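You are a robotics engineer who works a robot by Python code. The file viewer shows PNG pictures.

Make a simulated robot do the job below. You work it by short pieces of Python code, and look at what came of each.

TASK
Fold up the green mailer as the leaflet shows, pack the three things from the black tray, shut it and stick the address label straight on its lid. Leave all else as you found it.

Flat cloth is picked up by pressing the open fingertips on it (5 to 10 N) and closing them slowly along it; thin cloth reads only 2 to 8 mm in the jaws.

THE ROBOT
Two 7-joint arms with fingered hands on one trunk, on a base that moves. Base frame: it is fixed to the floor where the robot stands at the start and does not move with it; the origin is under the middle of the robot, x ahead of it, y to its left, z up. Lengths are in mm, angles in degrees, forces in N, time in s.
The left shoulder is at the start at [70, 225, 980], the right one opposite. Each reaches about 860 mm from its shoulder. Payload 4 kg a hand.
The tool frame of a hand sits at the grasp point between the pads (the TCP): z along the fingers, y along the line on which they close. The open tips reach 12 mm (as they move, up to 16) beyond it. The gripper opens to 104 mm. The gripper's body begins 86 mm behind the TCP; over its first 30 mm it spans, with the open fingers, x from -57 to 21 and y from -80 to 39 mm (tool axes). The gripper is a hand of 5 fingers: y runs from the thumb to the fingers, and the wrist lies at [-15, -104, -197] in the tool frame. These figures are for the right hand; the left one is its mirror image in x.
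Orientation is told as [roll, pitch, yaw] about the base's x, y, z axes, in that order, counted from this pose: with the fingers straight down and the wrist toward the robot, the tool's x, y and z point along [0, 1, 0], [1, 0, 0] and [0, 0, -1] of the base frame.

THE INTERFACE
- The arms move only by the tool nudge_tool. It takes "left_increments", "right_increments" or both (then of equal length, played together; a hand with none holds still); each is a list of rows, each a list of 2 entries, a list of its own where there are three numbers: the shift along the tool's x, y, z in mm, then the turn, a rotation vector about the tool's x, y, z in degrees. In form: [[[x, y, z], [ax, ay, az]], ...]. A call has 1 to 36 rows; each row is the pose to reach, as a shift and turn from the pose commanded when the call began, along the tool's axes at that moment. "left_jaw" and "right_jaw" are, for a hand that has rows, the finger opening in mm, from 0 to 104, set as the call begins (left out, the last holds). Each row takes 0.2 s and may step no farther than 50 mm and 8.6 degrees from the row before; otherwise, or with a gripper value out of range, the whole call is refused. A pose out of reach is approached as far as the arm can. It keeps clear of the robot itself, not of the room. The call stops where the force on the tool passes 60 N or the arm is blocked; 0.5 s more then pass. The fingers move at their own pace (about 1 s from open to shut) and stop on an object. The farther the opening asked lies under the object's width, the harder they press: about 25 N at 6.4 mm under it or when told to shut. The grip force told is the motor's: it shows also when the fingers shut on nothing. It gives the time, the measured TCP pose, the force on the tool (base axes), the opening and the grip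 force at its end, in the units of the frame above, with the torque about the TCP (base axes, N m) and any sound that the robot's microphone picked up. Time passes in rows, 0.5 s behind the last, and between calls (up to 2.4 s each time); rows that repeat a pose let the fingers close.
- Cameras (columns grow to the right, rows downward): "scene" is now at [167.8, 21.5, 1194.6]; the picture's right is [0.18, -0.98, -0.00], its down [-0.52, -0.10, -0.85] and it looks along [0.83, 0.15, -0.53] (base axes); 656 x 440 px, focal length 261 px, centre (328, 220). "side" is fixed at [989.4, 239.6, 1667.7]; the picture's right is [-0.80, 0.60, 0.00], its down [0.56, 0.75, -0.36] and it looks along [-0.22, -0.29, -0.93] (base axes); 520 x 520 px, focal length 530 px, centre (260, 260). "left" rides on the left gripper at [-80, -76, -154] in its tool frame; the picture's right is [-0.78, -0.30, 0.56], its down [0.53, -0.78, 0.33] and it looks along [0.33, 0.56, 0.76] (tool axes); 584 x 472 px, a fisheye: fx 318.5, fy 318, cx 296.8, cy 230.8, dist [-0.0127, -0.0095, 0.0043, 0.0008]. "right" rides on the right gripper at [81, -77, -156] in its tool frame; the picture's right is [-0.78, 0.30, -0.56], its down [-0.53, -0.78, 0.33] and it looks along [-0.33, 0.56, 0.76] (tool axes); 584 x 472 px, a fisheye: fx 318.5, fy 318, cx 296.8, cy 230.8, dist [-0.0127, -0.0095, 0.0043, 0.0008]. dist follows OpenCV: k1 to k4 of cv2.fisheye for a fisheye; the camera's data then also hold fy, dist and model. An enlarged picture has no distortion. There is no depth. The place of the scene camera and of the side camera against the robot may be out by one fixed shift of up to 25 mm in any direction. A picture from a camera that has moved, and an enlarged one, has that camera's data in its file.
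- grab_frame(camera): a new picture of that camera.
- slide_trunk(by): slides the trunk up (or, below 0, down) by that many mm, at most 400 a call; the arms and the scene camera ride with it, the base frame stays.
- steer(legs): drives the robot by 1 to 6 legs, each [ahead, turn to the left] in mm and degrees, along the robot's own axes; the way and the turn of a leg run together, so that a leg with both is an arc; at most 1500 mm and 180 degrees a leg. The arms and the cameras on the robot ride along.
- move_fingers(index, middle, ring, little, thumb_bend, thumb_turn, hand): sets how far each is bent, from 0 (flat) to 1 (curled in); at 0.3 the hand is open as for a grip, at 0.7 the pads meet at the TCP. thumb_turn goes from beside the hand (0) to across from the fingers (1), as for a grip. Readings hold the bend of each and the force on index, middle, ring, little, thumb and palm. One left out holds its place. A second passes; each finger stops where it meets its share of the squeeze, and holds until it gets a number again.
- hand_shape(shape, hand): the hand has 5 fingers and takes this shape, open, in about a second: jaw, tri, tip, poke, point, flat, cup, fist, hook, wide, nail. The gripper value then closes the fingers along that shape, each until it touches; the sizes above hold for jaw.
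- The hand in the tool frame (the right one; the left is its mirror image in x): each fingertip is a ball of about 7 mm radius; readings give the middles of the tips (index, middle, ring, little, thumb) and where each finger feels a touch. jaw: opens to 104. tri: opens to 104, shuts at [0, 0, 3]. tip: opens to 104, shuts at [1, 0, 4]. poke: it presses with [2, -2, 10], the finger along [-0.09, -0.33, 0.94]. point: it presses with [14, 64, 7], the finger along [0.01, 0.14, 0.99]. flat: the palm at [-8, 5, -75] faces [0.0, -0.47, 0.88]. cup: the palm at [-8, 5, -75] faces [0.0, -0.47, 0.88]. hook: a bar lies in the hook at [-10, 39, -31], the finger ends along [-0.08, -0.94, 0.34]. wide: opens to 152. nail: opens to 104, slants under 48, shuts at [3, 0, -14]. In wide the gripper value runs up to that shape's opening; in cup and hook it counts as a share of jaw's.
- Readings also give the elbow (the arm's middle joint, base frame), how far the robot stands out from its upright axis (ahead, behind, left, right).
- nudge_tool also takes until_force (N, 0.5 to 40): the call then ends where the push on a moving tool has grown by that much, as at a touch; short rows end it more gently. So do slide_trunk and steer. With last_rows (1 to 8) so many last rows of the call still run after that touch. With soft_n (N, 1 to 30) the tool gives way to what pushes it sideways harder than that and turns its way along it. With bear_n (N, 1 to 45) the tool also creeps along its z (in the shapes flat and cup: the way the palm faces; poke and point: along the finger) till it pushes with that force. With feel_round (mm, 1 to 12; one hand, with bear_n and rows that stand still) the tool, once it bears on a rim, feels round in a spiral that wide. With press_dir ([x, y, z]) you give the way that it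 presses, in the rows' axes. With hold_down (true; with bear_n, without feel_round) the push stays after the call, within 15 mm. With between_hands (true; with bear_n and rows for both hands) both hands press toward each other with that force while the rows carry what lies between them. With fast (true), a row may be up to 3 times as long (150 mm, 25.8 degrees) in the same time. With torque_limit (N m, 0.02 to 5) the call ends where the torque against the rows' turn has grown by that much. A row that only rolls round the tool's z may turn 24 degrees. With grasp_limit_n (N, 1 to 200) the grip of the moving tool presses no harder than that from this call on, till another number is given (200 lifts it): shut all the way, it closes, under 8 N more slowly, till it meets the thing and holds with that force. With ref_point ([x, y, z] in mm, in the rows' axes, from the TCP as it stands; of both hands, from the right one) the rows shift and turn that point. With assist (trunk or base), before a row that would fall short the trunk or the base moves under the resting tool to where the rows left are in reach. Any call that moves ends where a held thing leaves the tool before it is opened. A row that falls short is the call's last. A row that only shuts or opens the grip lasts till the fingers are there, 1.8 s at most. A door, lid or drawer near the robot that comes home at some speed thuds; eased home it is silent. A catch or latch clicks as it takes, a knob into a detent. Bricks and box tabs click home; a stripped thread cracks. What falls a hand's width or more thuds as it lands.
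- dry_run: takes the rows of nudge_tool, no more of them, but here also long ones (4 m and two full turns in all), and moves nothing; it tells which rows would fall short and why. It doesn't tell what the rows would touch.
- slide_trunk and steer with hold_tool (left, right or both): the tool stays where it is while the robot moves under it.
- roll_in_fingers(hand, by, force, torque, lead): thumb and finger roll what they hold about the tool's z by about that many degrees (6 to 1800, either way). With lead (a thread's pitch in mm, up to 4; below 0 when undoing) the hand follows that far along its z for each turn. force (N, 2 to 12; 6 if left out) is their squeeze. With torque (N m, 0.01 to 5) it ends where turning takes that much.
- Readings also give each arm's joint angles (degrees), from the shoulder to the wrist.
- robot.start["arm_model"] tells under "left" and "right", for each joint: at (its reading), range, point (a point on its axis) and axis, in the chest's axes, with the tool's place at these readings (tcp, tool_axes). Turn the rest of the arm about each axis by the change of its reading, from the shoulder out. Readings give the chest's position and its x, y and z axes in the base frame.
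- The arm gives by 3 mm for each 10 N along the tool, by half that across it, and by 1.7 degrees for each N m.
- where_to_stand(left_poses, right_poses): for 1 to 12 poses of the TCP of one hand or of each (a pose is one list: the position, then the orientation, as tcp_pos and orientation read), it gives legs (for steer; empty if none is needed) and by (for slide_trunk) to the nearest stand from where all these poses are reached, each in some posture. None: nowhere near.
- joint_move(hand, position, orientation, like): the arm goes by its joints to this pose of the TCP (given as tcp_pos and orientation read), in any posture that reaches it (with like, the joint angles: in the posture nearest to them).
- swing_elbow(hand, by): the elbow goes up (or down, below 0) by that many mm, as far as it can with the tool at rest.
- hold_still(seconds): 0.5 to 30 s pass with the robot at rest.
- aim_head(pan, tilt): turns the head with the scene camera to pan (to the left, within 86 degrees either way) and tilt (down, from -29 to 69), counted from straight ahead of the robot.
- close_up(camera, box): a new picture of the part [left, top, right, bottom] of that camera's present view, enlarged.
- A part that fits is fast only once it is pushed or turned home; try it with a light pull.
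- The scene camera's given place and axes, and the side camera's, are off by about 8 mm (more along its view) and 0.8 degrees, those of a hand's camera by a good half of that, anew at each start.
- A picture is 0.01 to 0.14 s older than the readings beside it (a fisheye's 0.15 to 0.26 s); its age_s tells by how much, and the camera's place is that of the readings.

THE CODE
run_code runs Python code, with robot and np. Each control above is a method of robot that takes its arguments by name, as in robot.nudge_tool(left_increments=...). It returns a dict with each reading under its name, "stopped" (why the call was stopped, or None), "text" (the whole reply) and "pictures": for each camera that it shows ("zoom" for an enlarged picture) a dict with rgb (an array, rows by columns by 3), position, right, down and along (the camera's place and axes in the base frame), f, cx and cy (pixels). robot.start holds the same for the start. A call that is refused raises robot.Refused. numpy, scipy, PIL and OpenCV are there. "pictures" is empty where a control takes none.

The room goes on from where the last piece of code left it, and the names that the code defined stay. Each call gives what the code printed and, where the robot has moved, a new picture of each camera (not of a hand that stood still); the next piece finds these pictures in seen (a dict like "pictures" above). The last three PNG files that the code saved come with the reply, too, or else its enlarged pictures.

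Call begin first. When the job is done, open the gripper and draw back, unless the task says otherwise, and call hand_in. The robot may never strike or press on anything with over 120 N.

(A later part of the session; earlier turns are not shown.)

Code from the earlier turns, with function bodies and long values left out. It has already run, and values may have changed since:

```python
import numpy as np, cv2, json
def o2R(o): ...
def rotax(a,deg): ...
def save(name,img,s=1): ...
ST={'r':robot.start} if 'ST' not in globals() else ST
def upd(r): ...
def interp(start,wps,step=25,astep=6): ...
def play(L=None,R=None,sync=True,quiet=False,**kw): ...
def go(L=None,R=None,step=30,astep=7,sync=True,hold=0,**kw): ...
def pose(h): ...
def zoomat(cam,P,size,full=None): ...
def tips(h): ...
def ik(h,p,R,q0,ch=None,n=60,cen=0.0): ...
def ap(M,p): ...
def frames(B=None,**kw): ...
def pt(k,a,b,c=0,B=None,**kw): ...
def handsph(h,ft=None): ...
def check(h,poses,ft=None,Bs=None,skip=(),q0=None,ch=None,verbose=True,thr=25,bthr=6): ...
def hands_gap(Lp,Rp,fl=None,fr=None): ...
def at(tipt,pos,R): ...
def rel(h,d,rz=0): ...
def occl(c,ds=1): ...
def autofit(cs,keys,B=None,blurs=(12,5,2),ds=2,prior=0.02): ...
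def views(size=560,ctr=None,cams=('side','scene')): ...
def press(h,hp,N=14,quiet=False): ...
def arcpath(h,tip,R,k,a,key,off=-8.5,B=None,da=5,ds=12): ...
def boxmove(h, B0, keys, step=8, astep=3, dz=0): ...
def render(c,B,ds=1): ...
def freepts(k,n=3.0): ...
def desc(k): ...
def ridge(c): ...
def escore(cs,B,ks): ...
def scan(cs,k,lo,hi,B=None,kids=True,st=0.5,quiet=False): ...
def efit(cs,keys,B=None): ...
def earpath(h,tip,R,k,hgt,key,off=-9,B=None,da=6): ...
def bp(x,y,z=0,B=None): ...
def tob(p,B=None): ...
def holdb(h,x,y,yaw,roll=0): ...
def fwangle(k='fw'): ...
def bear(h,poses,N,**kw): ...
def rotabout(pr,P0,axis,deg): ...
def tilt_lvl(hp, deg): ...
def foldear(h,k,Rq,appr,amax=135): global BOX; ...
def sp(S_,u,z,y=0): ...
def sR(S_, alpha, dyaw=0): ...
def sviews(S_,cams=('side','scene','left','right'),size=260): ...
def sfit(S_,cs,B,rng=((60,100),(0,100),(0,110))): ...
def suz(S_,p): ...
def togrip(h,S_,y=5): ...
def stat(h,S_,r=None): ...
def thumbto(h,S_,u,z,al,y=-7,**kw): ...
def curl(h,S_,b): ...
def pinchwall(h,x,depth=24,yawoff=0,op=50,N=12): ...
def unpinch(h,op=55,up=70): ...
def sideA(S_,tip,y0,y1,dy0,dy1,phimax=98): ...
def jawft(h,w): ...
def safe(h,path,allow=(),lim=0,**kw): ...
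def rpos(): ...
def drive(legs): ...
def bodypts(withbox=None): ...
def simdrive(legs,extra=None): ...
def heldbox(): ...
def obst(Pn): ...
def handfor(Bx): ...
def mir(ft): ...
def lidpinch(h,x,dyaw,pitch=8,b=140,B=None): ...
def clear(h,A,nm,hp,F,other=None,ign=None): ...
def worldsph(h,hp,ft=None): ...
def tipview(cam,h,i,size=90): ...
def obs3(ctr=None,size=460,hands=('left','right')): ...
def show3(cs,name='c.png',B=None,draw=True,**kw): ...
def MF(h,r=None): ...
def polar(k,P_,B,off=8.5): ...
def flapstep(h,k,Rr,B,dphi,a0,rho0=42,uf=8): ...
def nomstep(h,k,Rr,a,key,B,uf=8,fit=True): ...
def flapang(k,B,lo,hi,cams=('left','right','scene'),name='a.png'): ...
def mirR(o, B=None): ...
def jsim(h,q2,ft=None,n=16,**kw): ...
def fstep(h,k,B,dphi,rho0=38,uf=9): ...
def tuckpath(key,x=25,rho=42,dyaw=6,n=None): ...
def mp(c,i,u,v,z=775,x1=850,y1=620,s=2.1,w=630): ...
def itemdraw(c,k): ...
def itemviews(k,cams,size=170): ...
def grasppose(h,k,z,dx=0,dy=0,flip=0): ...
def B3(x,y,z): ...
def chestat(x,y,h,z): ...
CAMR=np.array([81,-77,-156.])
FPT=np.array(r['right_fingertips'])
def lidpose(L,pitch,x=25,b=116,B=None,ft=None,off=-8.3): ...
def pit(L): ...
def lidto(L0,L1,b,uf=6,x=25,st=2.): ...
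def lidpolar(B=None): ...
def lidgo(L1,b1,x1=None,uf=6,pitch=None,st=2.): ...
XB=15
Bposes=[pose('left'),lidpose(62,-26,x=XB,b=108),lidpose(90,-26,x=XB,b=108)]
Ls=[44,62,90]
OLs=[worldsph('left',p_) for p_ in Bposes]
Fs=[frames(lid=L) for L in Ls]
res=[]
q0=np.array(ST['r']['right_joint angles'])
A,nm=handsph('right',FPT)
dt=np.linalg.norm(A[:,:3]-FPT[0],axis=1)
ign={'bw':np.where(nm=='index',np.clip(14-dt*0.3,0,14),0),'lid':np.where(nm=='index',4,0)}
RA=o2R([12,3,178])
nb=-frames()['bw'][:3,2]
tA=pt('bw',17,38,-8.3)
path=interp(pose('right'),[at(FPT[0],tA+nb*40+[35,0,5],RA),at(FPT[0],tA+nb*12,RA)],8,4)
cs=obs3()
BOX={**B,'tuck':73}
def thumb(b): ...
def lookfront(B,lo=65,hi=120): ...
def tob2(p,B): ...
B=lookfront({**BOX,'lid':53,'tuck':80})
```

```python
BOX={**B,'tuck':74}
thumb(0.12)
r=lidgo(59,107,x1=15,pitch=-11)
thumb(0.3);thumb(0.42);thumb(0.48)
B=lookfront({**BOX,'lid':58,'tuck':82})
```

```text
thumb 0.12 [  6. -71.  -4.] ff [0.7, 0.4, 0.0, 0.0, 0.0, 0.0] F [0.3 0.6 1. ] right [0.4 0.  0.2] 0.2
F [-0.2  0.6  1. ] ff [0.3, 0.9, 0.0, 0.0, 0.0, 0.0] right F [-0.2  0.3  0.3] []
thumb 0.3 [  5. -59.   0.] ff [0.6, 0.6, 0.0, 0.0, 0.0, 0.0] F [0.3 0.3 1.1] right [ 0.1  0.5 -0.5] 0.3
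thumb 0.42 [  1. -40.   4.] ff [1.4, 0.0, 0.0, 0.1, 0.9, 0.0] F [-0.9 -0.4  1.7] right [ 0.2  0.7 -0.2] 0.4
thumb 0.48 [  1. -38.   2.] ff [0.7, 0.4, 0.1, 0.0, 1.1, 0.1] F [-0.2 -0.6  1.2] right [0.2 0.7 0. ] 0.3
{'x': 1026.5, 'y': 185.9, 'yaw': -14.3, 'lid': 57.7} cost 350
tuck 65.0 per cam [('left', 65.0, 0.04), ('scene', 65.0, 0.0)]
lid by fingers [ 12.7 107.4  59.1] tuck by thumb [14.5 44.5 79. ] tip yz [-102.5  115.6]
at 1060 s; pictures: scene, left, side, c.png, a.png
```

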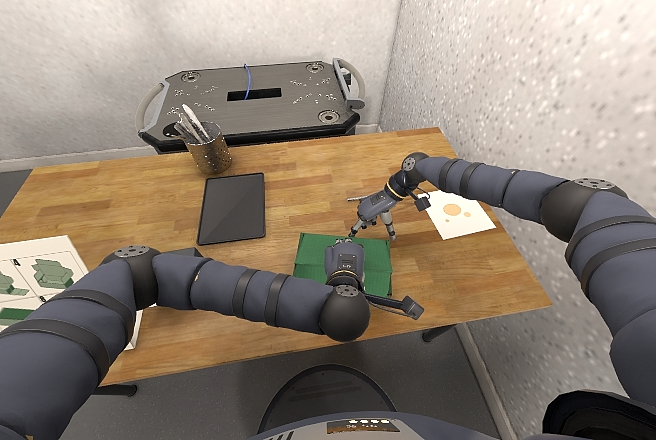

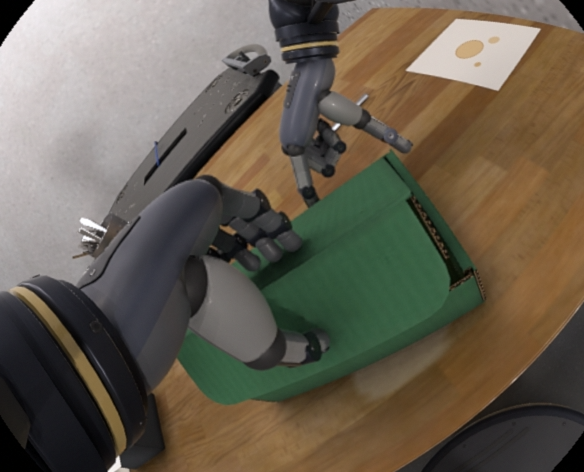

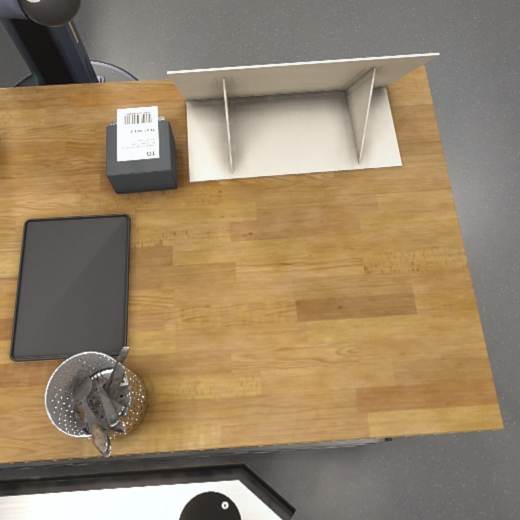

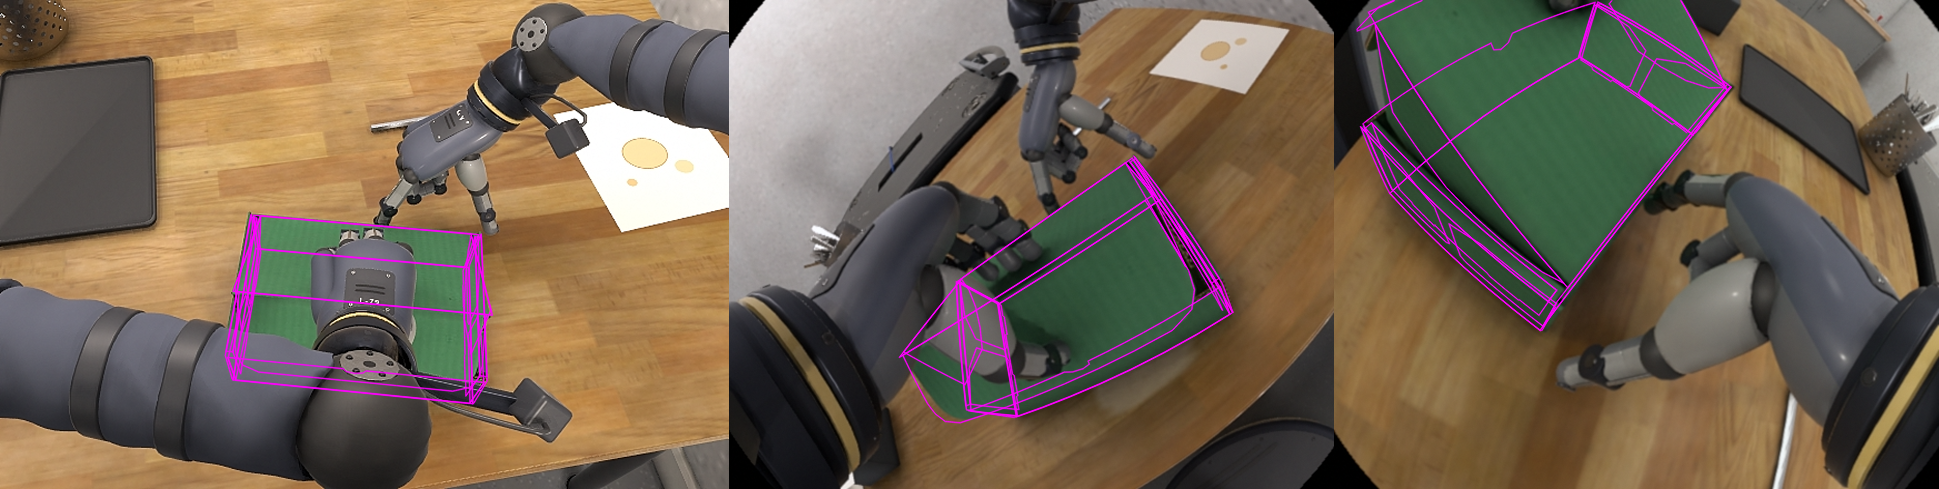

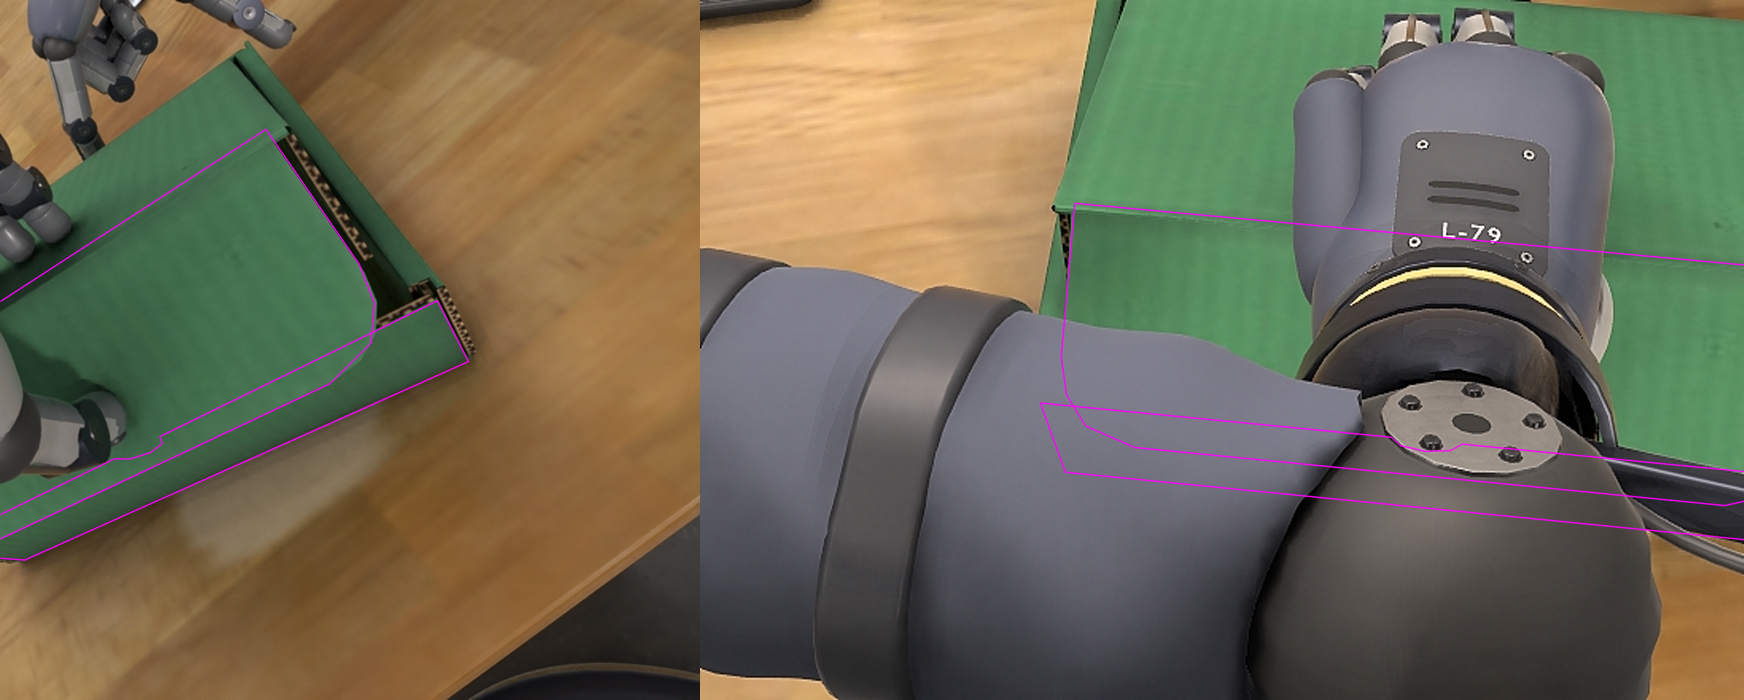

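```python
BOX={**B,'tuck':79}
def status():
    print('  lid by fingers',np.round(lidpolar(),1),'tuck by thumb',np.round(polar('tuck',tips('left')[4],{**BOX,'lid':lidpolar()[2]-0.8},8.3),1),'A y',tob(tips('right')[0])[1].round(1))
r=lidgo(59,107,pitch=-16);thumb(0.54);status()
r=lidgo(59,107,pitch=-20);thumb(0.60);status()
cs=obs3();B=autofit(cs,['x','y','yaw','lid'],{**BOX,'tuck':95},blurs=(4,2));B['tuck']=polar('tuck',tips('left')[4],B,8.3)[2];print(B['tuck']);show3(cs,B=B)
z=zoomat('left',pt('tuck',70,50,0,B),130);save('a.png',z['rgb'],1.3)
```

```text
t=1061.6 stop=stopped in row 4 (left hand): the held thing left the tool; the commanded pose is now the measured one
 l p=[1030.5  137.7  880.5] o=[  0.2 -14.7  75.5] F=[-0.9 -1.2  0.7] T=[-0.03, 0.01, -0.01] w=56.2 g=0.7 ff=[0.1, 0.1, 0.0, 0.0, 1.1, 0.0] q=[54, 9, -104, 116, -2, -97, 95] el=[687, 99, 1055]
  > left_touch: [-, -, -, -, [0.4, -34.6, 7.9]]
  > right_touch: [[18.0, 67.2, 5.3], -, -, -, -]
  > stopped in row 4 (left hand): the held thing left the tool; the commanded pose is now the measured one
F [-0.9 -1.2  0.7] ff [0.1, 0.1, 0.0, 0.0, 1.1, 0.0] right F [ 0.3  0.3 -0.1] []
thumb 0.54 [ -1. -27.   4.] ff [0.6, 1.4, 0.1, 0.1, 3.1, 0.1] F [-0.4 -2.4  1.8] right [ 0.2  0.9 -0.4] 0.7
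  lid by fingers [ 13.8 107.4  58.5] tuck by thumb [17.4 37.5 93.9] A y 85.3
t=1065.0 stop=stopped in row 5 (left hand): the held thing left the tool; the commanded pose is now the measured one
 l p=[1028.6  135.6  877.9] o=[ -0.1 -20.   75.6] F=[ 0.4 -2.1  1.5] T=[-0.07, -0.01, 0.03] w=48.0 g=1.5 ff=[0.0, 0.0, 0.0, 0.1, 2.1, 0.0] q=[53, 9, -107, 116, -9, -98, 97] el=[686, 96, 1049]
  > left_mean force: [-1.04, -2.15, 1.55]
  > left_touch: [-, -, -, -, [0.5, -26.0, 8.1]]
  > right_mean force: [0.6, 0.76, 0.14]
  > right_touch: [[17.6, 67.6, 4.2], -, -, -, -]
  > stopped in row 5 (left hand): the held thing left the tool; the commanded pose is now the measured one
F [ 0.3 -2.4  1.6] ff [0.0, 0.0, 0.0, 0.1, 2.1, 0.0] right F [0.1 1.  0.1] []
thumb 0.6 [ -0. -24.   2.] ff [0.5, 1.2, 0.0, 0.0, 3.7, 0.0] F [-0.8 -2.6  2.4] right [ 0.1  0.7 -0.1] 0.9
  lid by fingers [ 11.5 109.6  59.1] tuck by thumb [15.  37.3 99.3] A y 85.3
{'x': 1026.1, 'y': 186.5, 'yaw': -14.3, 'lid': 59.7} cost 804
98.06061288562712
at 1067 s; pictures: scene, left, side, c.png, a.png
```

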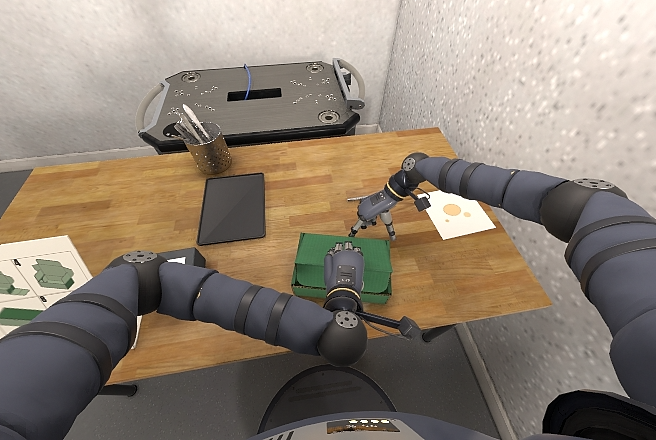

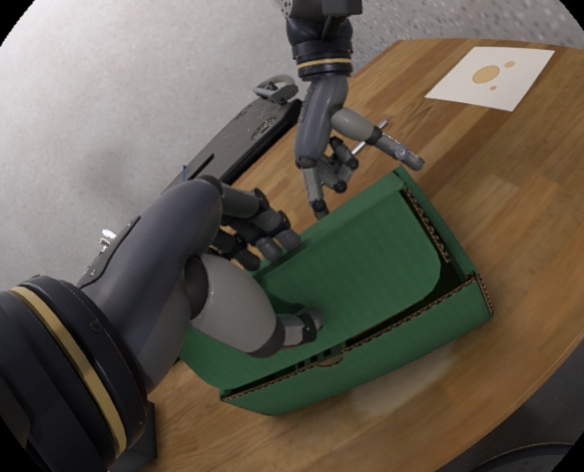

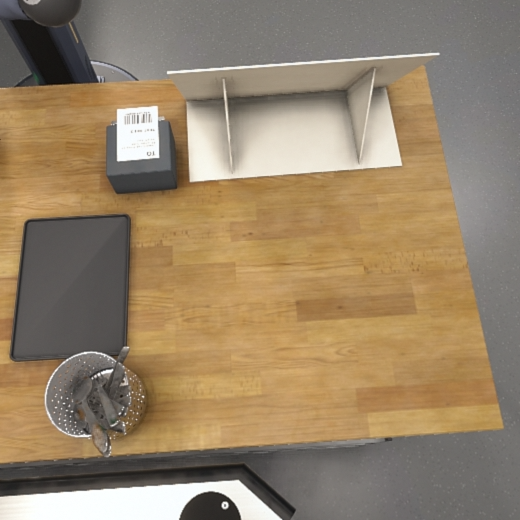

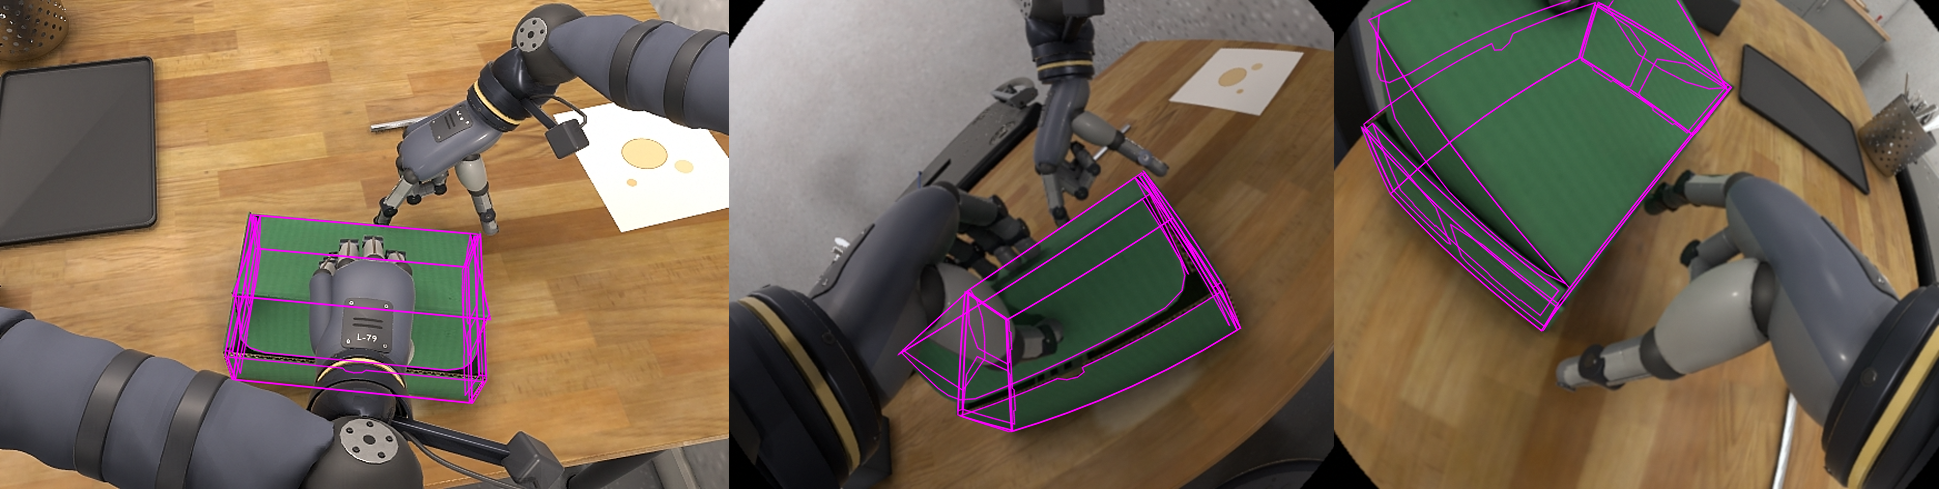

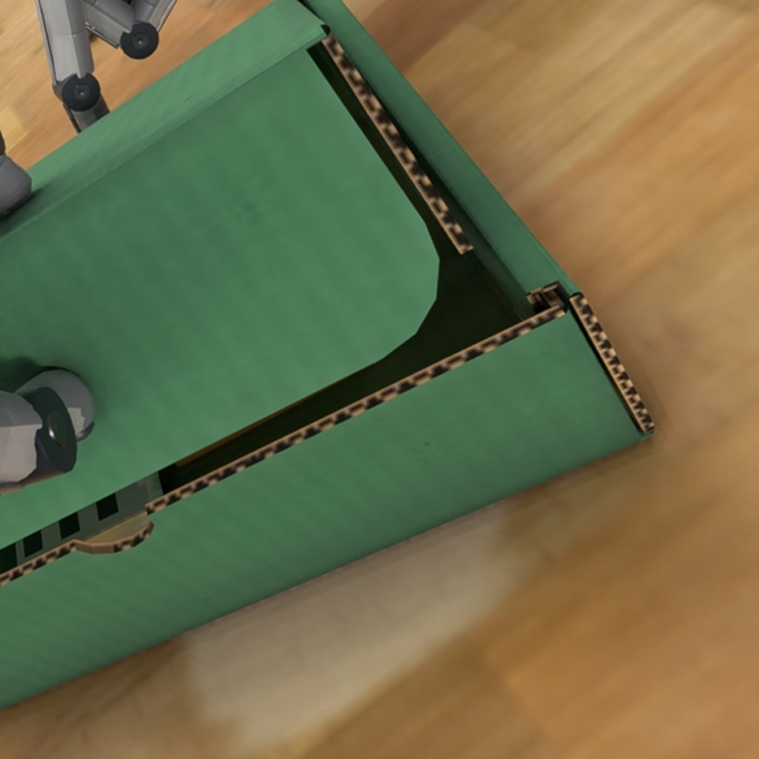

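```python
BOX=dict(B)
thumb(0.66);status()
cs=obs3();B=autofit(cs,['x','y','yaw','lid'],{**BOX,'tuck':104},blurs=(4,2));B['tuck']=polar('tuck',tips('left')[4],B,8.3)[2];print(B['tuck'],tob2(pt('tuck',0,64.5,-1.3,B),B))
z=zoomat('left',pt('tuck',70,50,0,B),130);z2=zoomat('scene',pt('tuck',-70,60,0,B),110);z3=zoomat('scene',pt('tuck',85,60,0,B),110);show3([z,z2,z3],'a.png',draw=False)
```

```text
thumb 0.66 [  0. -21.   4.] ff [2.9, 1.3, 0.0, 0.1, 4.1, 0.0] F [-0.9 -2.9  3. ] right [0.3 0.9 0.1] 0.9
  lid by fingers [ 13.  108.3  59.8] tuck by thumb [ 15.7  34.5 105.5] A y 84.8
{'x': 1026.1, 'y': 186.5, 'yaw': -14.3, 'lid': 59.8} cost 945
105.58648651256564 [  0.  -67.9  82.6]
at 1069 s; pictures: scene, left, side, a.png
```

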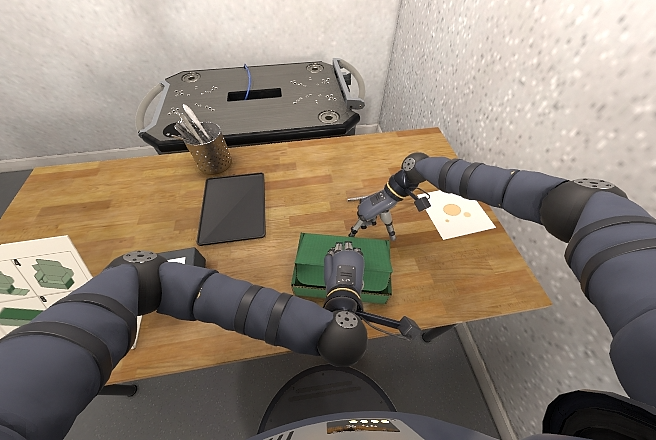

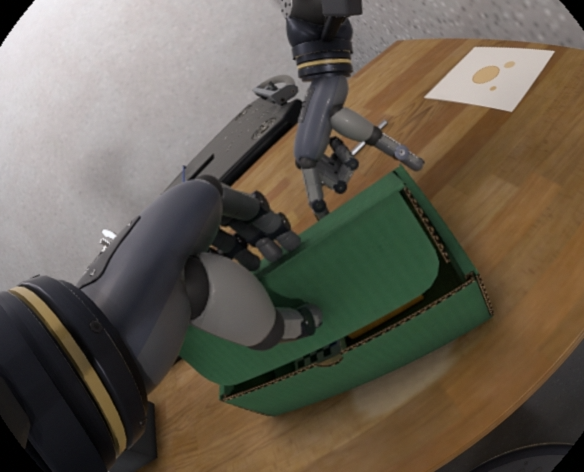

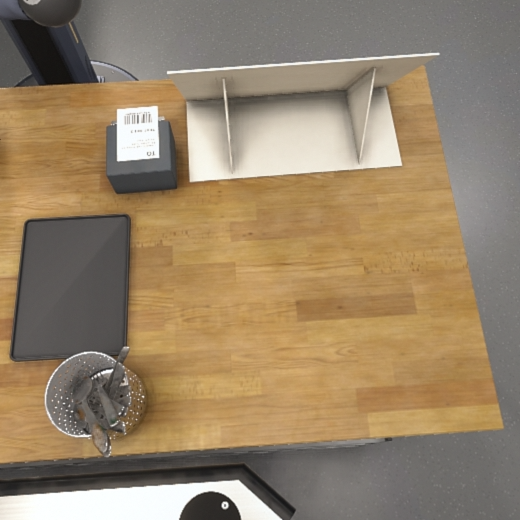

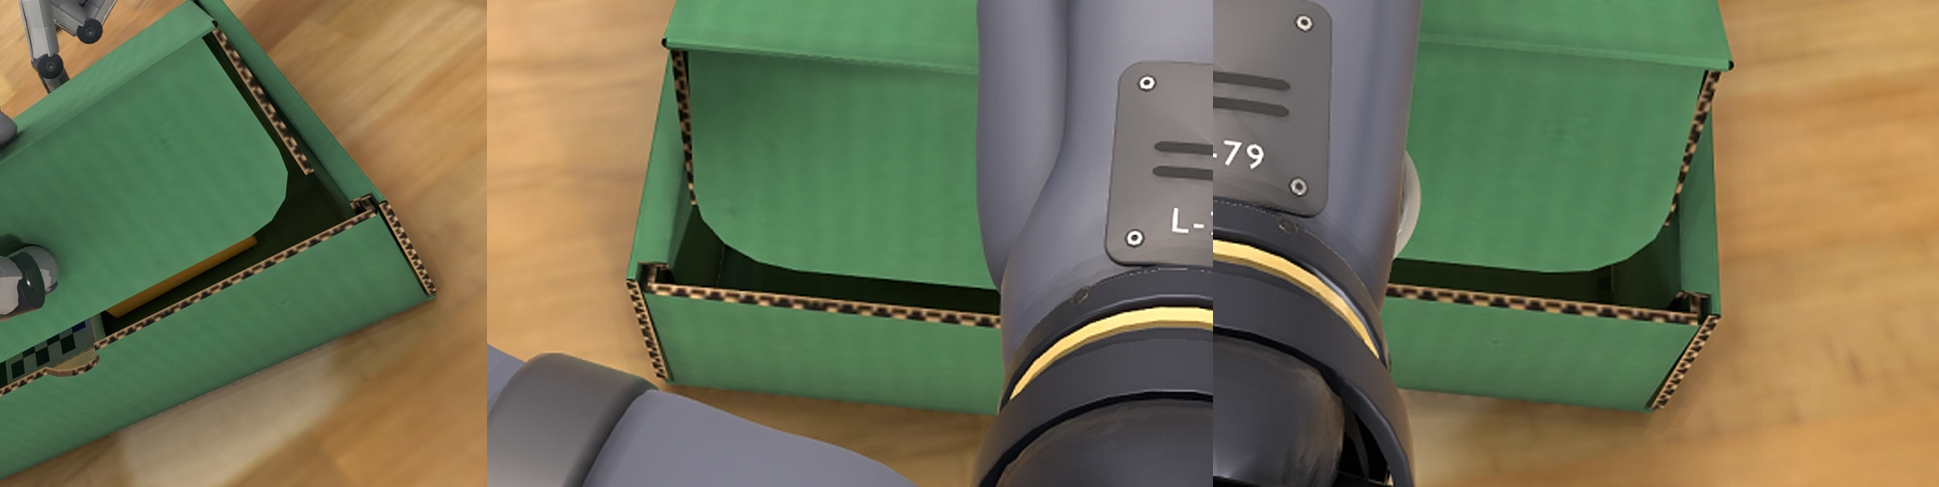

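```python
BOX=dict(B)
def hingerot(dL,push=0,st=1.0,uf=4):
    F=frames();o=F['lid'][:3,3];ax=F['lid'][:3,0];p,R=pose('left');by=F['base'][:3,1];n=int(abs(dL)/st)+1
    pl=[(o+rotax(ax,dL*t)@(p+by*push*min(1,3*t)-o),rotax(ax,dL*t)@R) for t in np.arange(1,n+1)/n]
    r=play(L=pl+[pl[-1]]*2,until_force=uf,quiet=True);print('F',MF('left'),'ff',r['left_finger forces'],'right F',MF('right'),[l for l in r['text'].split('\n') if 'heard' in l]);status();return r
def frontviews(B=None):
    B=B or BOX;z=zoomat('left',pt('fw',-60,71,0,B),150);z2=zoomat('scene',pt('fw',70,71,0,B),120);z3=zoomat('scene',pt('fw',-85,71,0,B),120);show3([z,z2,z3],'a.png',draw=False)
r=hingerot(7,push=1.2);frontviews()
```

```text
F [-0.4 -2.   2.4] ff [2.6, 1.1, 0.0, 0.1, 3.5, 0.0] right F [ 0.2  0.9 -0. ] []
  lid by fingers [ 13.8 107.8  66.3] tuck by thumb [ 16.4  34.6 106.5] A y 84.9
at 1071 s; pictures: scene, left, side, a.png
```

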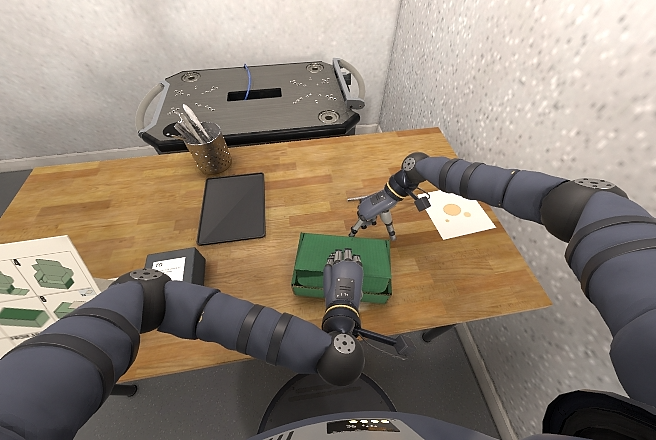

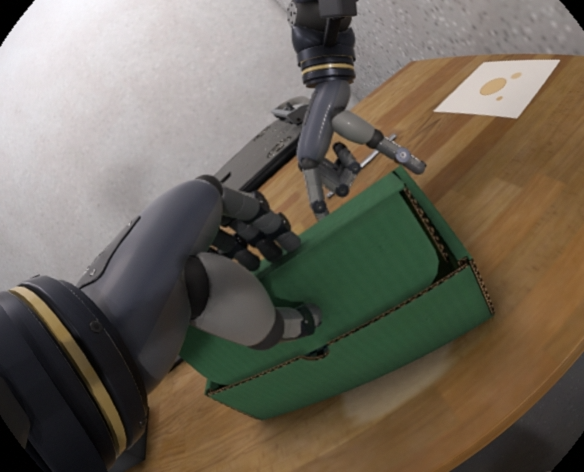

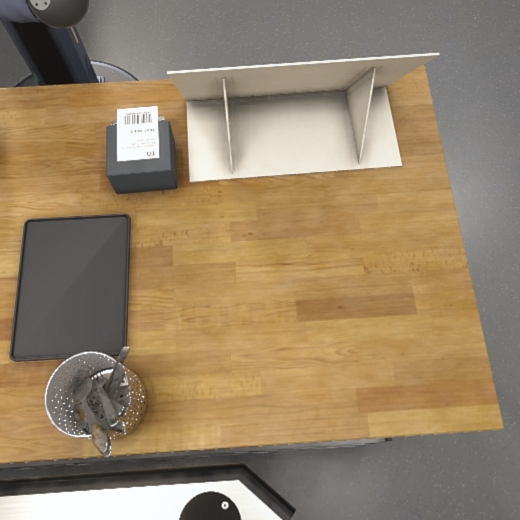

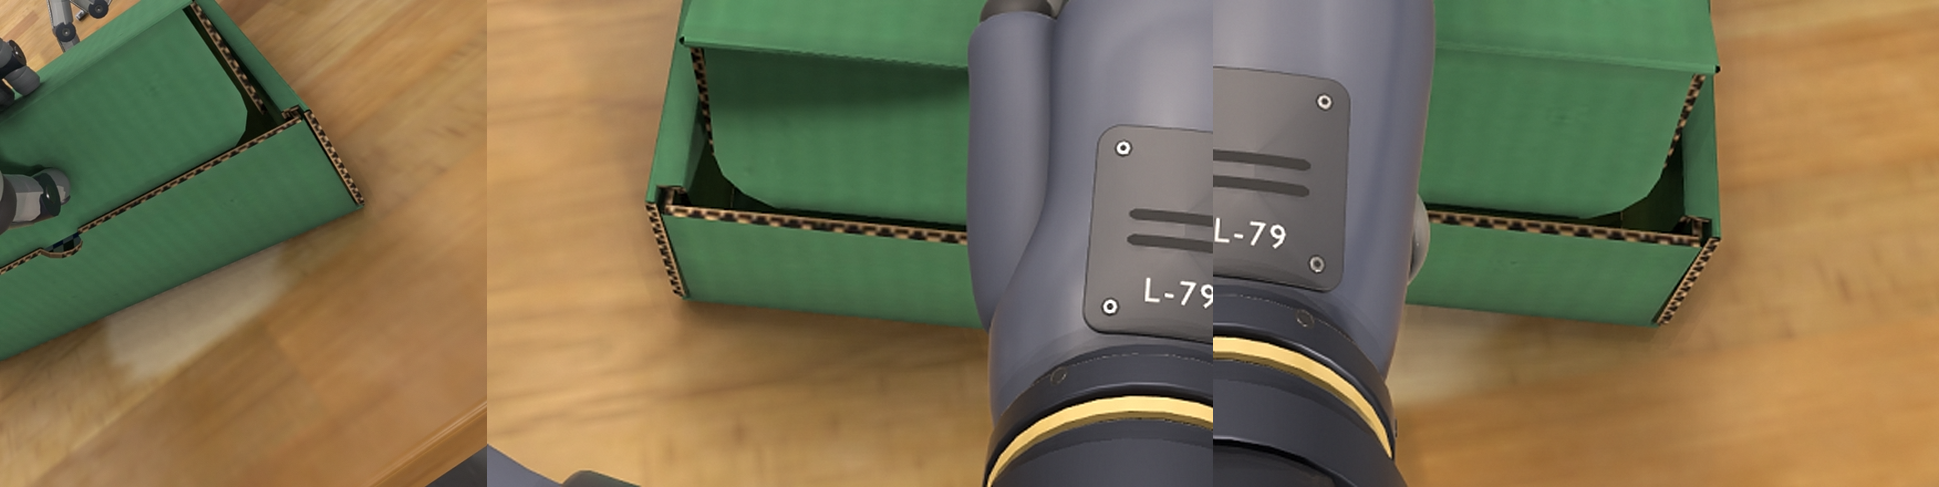

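```python
r=hingerot(4.5)
thumb(0.5);thumb(0.1);frontviews()
BOX.update(lid=70.5,tuck=100)
r=lidgo(80,108,pitch=-22,st=1.0)
z=zoomat('left',pt('fw',-60,71,0),170);z2=zoomat('scene',bp(0,0,75),300);show3([z,z2],'b.png',draw=False)
```

```text
F [ 0.1 -3.   2.4] ff [2.6, 1.1, 0.1, 0.0, 3.4, 0.1] right F [0.4 1.2 0.6] []
  lid by fingers [ 13.7 108.2  70.9] tuck by thumb [ 16.4  34.7 105.8] A y 84.8
thumb 0.5 [  1. -37.   2.] ff [0.0, 0.1, 0.0, 0.0, 0.1, 0.2] F [-0.2  0.3 -0.3] right [0.2 0.9 0.4] 1.1
thumb 0.1 [  8. -69.  -3.] ff [0.0, 0.1, 0.0, 0.0, 0.0, 0.0] F [ 0.  -0.1  0.3] right [0.8 1.3 0.1] 1.0
F [0.  1.3 1.5] ff [0.0, 1.9, 0.0, 0.0, 0.0, 0.1] right F [-0.1  0.7  0.1] []
at 1078 s; pictures: scene, left, side, a.png, b.png
```

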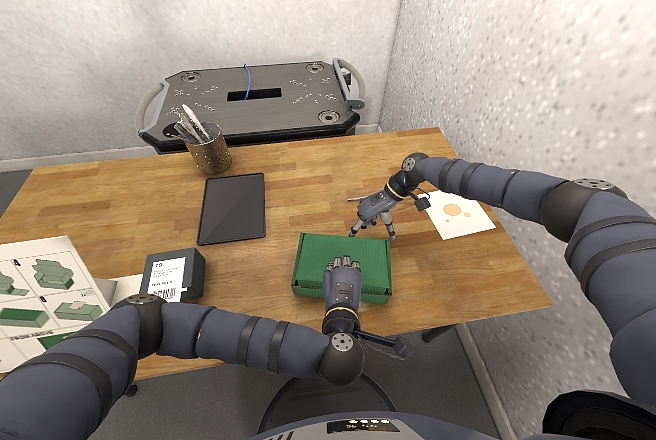

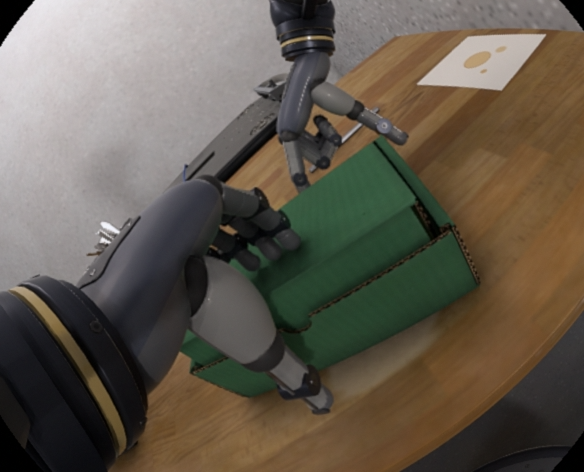

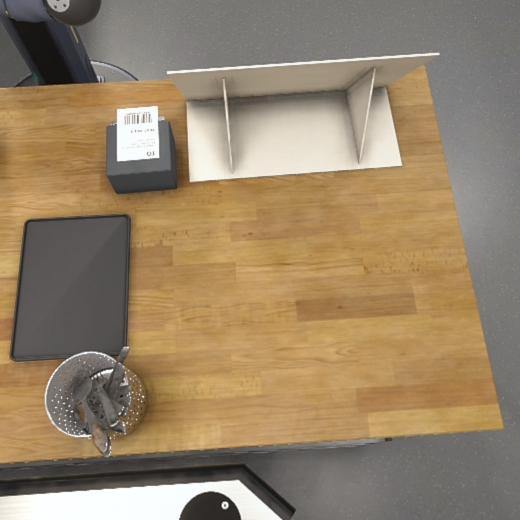

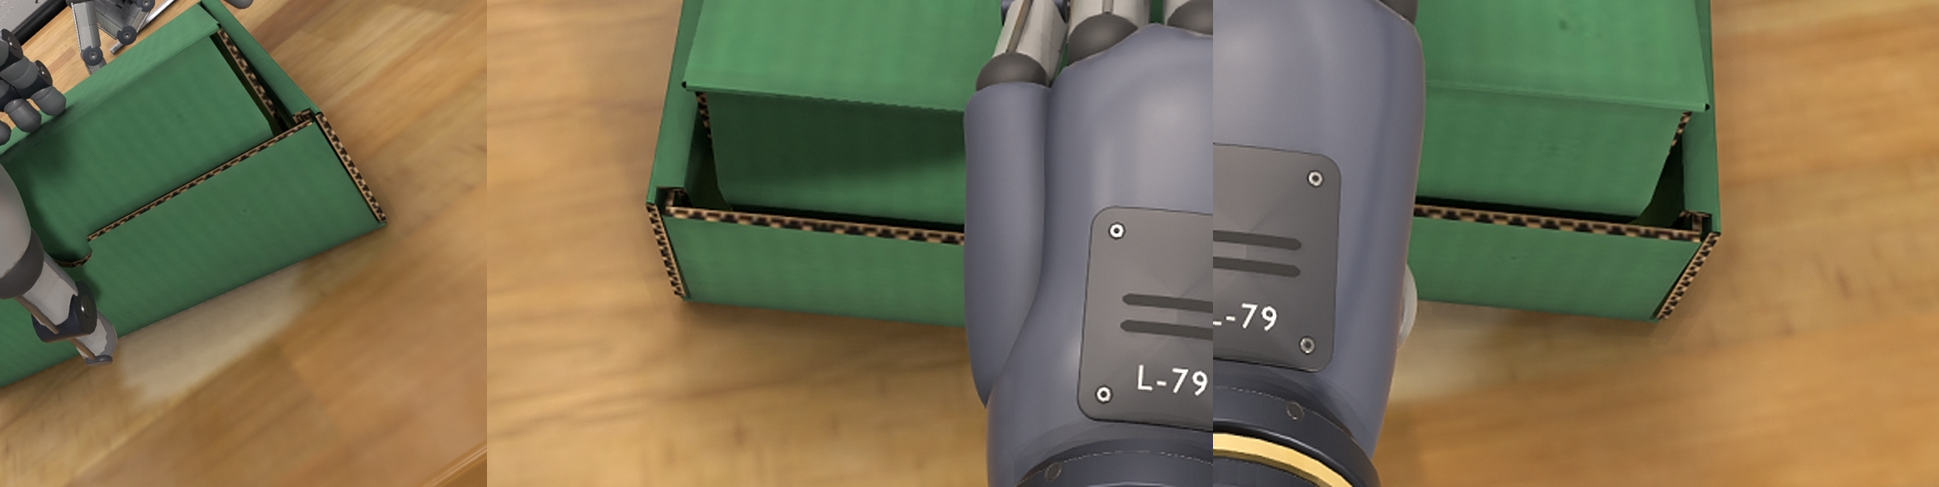

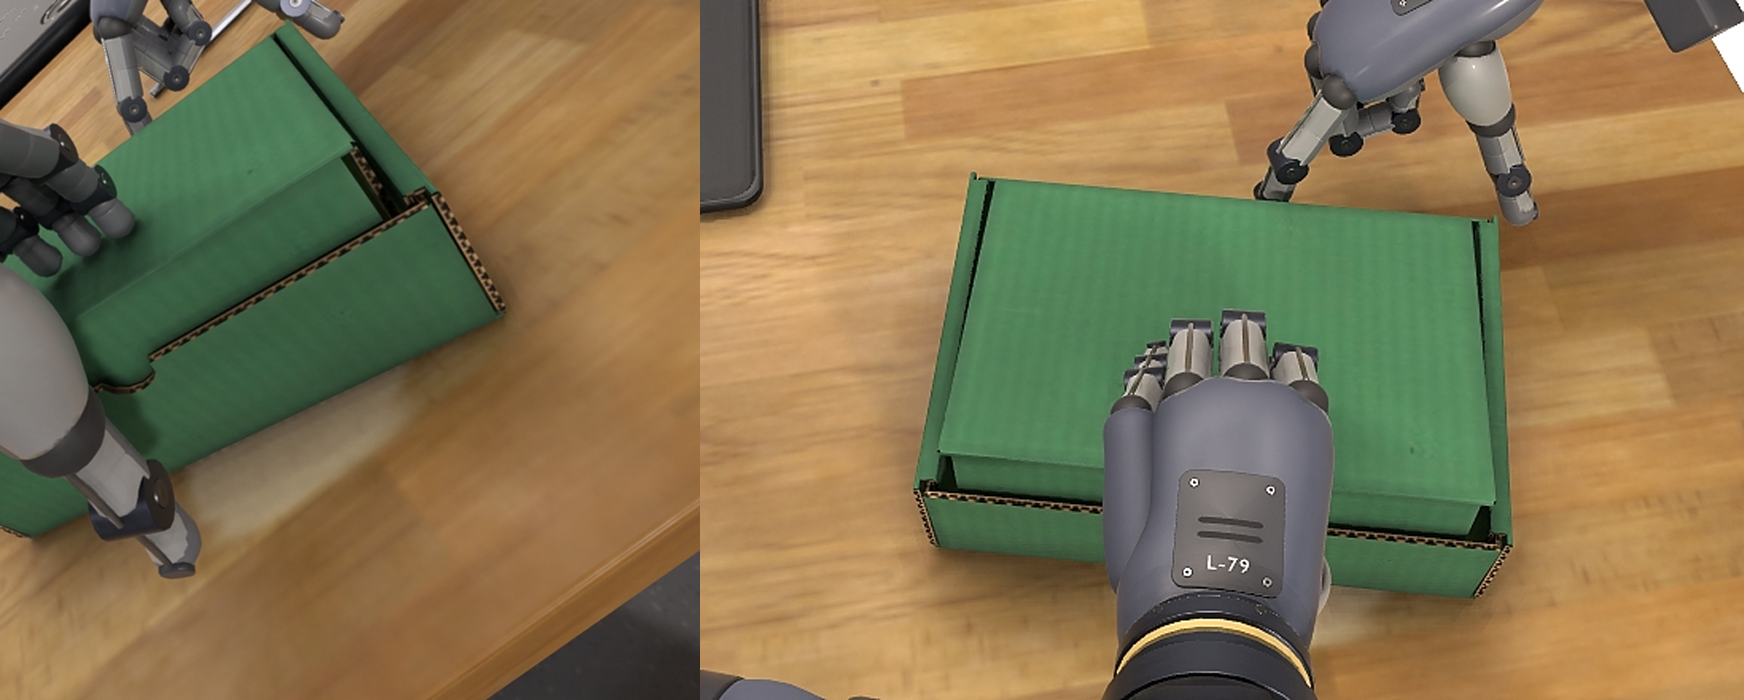

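```python
r=lidgo(90.5,110,pitch=-16,st=0.8,uf=8);status()
z=zoomat('left',pt('fw',-60,71,0),170);z2=zoomat('scene',bp(0,0,75),300);show3([z,z2],'b.png',draw=False)
```

```text
F [-0.1  0.1  1.2] ff [0.1, 0.7, 0.0, 0.1, 0.0, 0.1] right F [ 0.2  0.8 -0.2] []
  lid by fingers [ 12.5 110.6  90.7] tuck by thumb [ 7.2 71.8 17.4] A y 85.2
at 1082 s; pictures: scene, left, side, b.png
```

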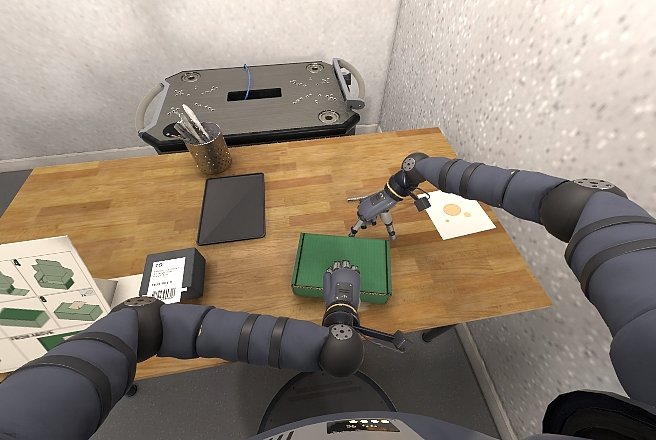

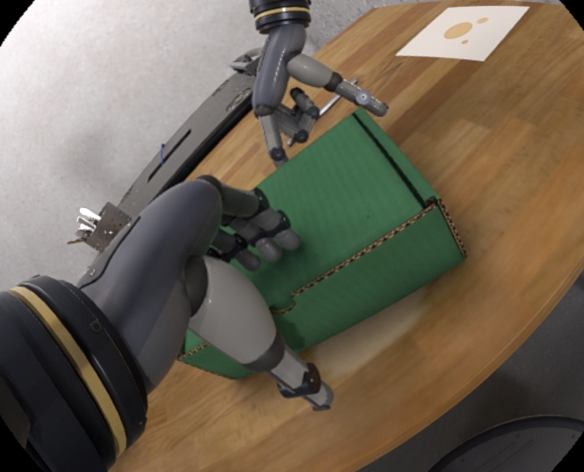

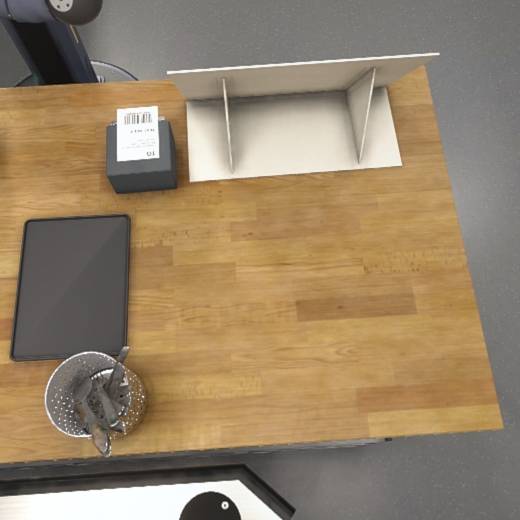

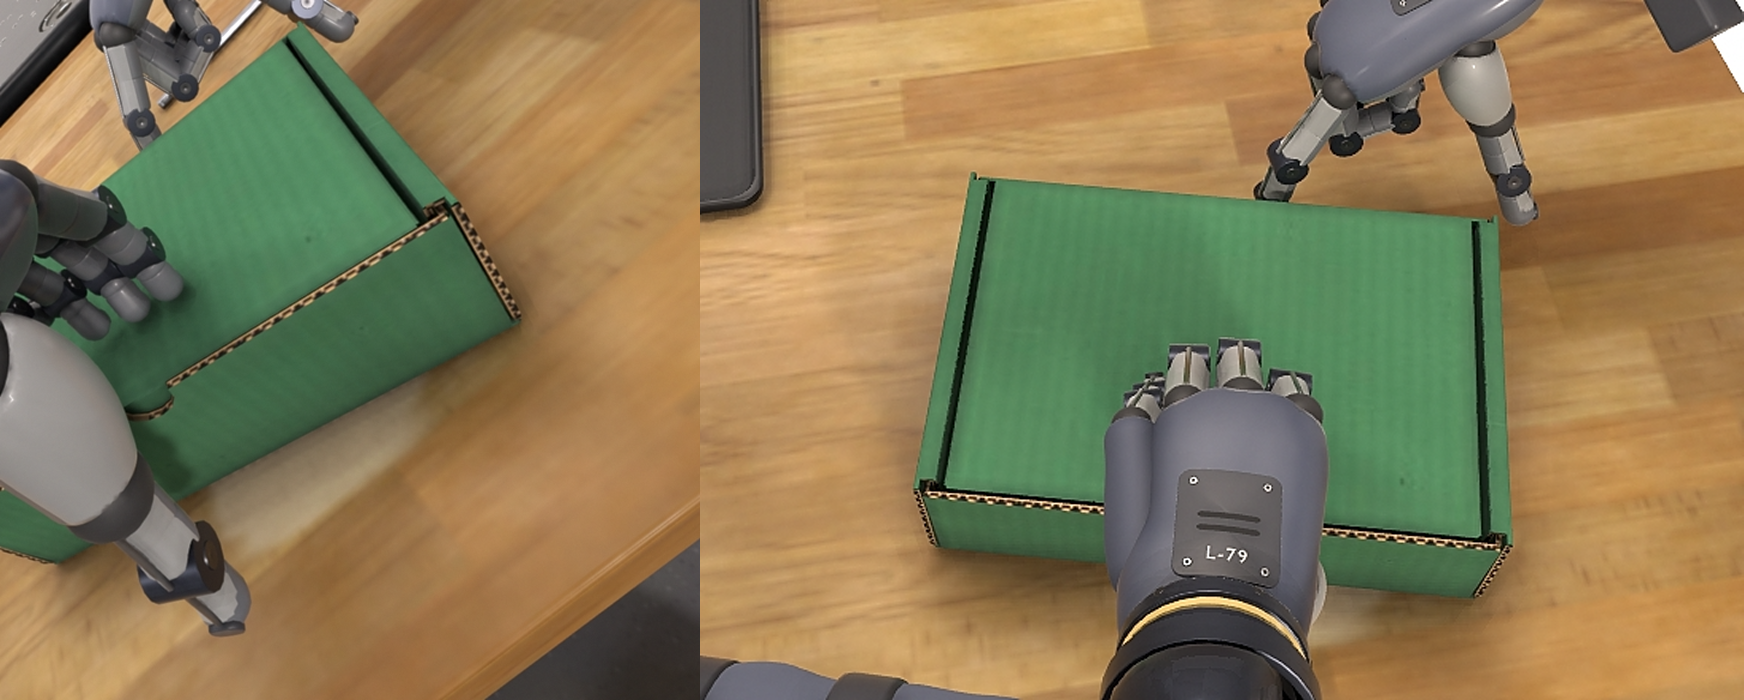

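```python
r=go(L=rel('left',[0,0,-7]),step=0.7,sync=False,until_force=4,hold=2);status()
r=go(L=rel('left',[0,0,45]),step=3,quiet=True);r=upd(robot.hold_still(seconds=3))
p,R=pose('right');r=go(R=(p+[15,25,30],R),step=8,quiet=True)
z=zoomat('left',pt('fw',-60,71,0),170);z2=zoomat('scene',bp(0,0,75),300);z3=zoomat('right',bp(100,-30,70),170);show3([z,z2,z3],'b.png',draw=False)
```

```text
t=1083.4 stop=stopped in row 6 (left hand): the force on the tool changed by as much as was asked; the commanded pose now lies on the row's line, as far along as the tool got
 l p=[1024.1  116.   824.3] o=[  0.1 -15.9  75.5] F=[-0.7  0.3  0.6] T=[0.07, -0.0, 0.02] w=93.5 g=0.9 ff=[0.0, 1.7, 0.1, 0.1, 0.1, 0.0] q=[40, 11, -102, 111, -17, -92, 90] el=[670, 44, 999]
  > left_touch: [-, [9.2, 33.8, 12.4], -, -, -]
  > right_touch: [[18.0, 67.0, 5.9], -, -, -, -]
  > stopped in row 6 (left hand): the force on the tool changed by as much as was asked; the commanded pose now lies on the row's line, as far along as the tool got
  lid by fingers [ 13.4 110.1  91.3] tuck by thumb [ 7.8 72.1 16. ] A y 85.1
at 1091 s; pictures: scene, right, left, side, b.png
```

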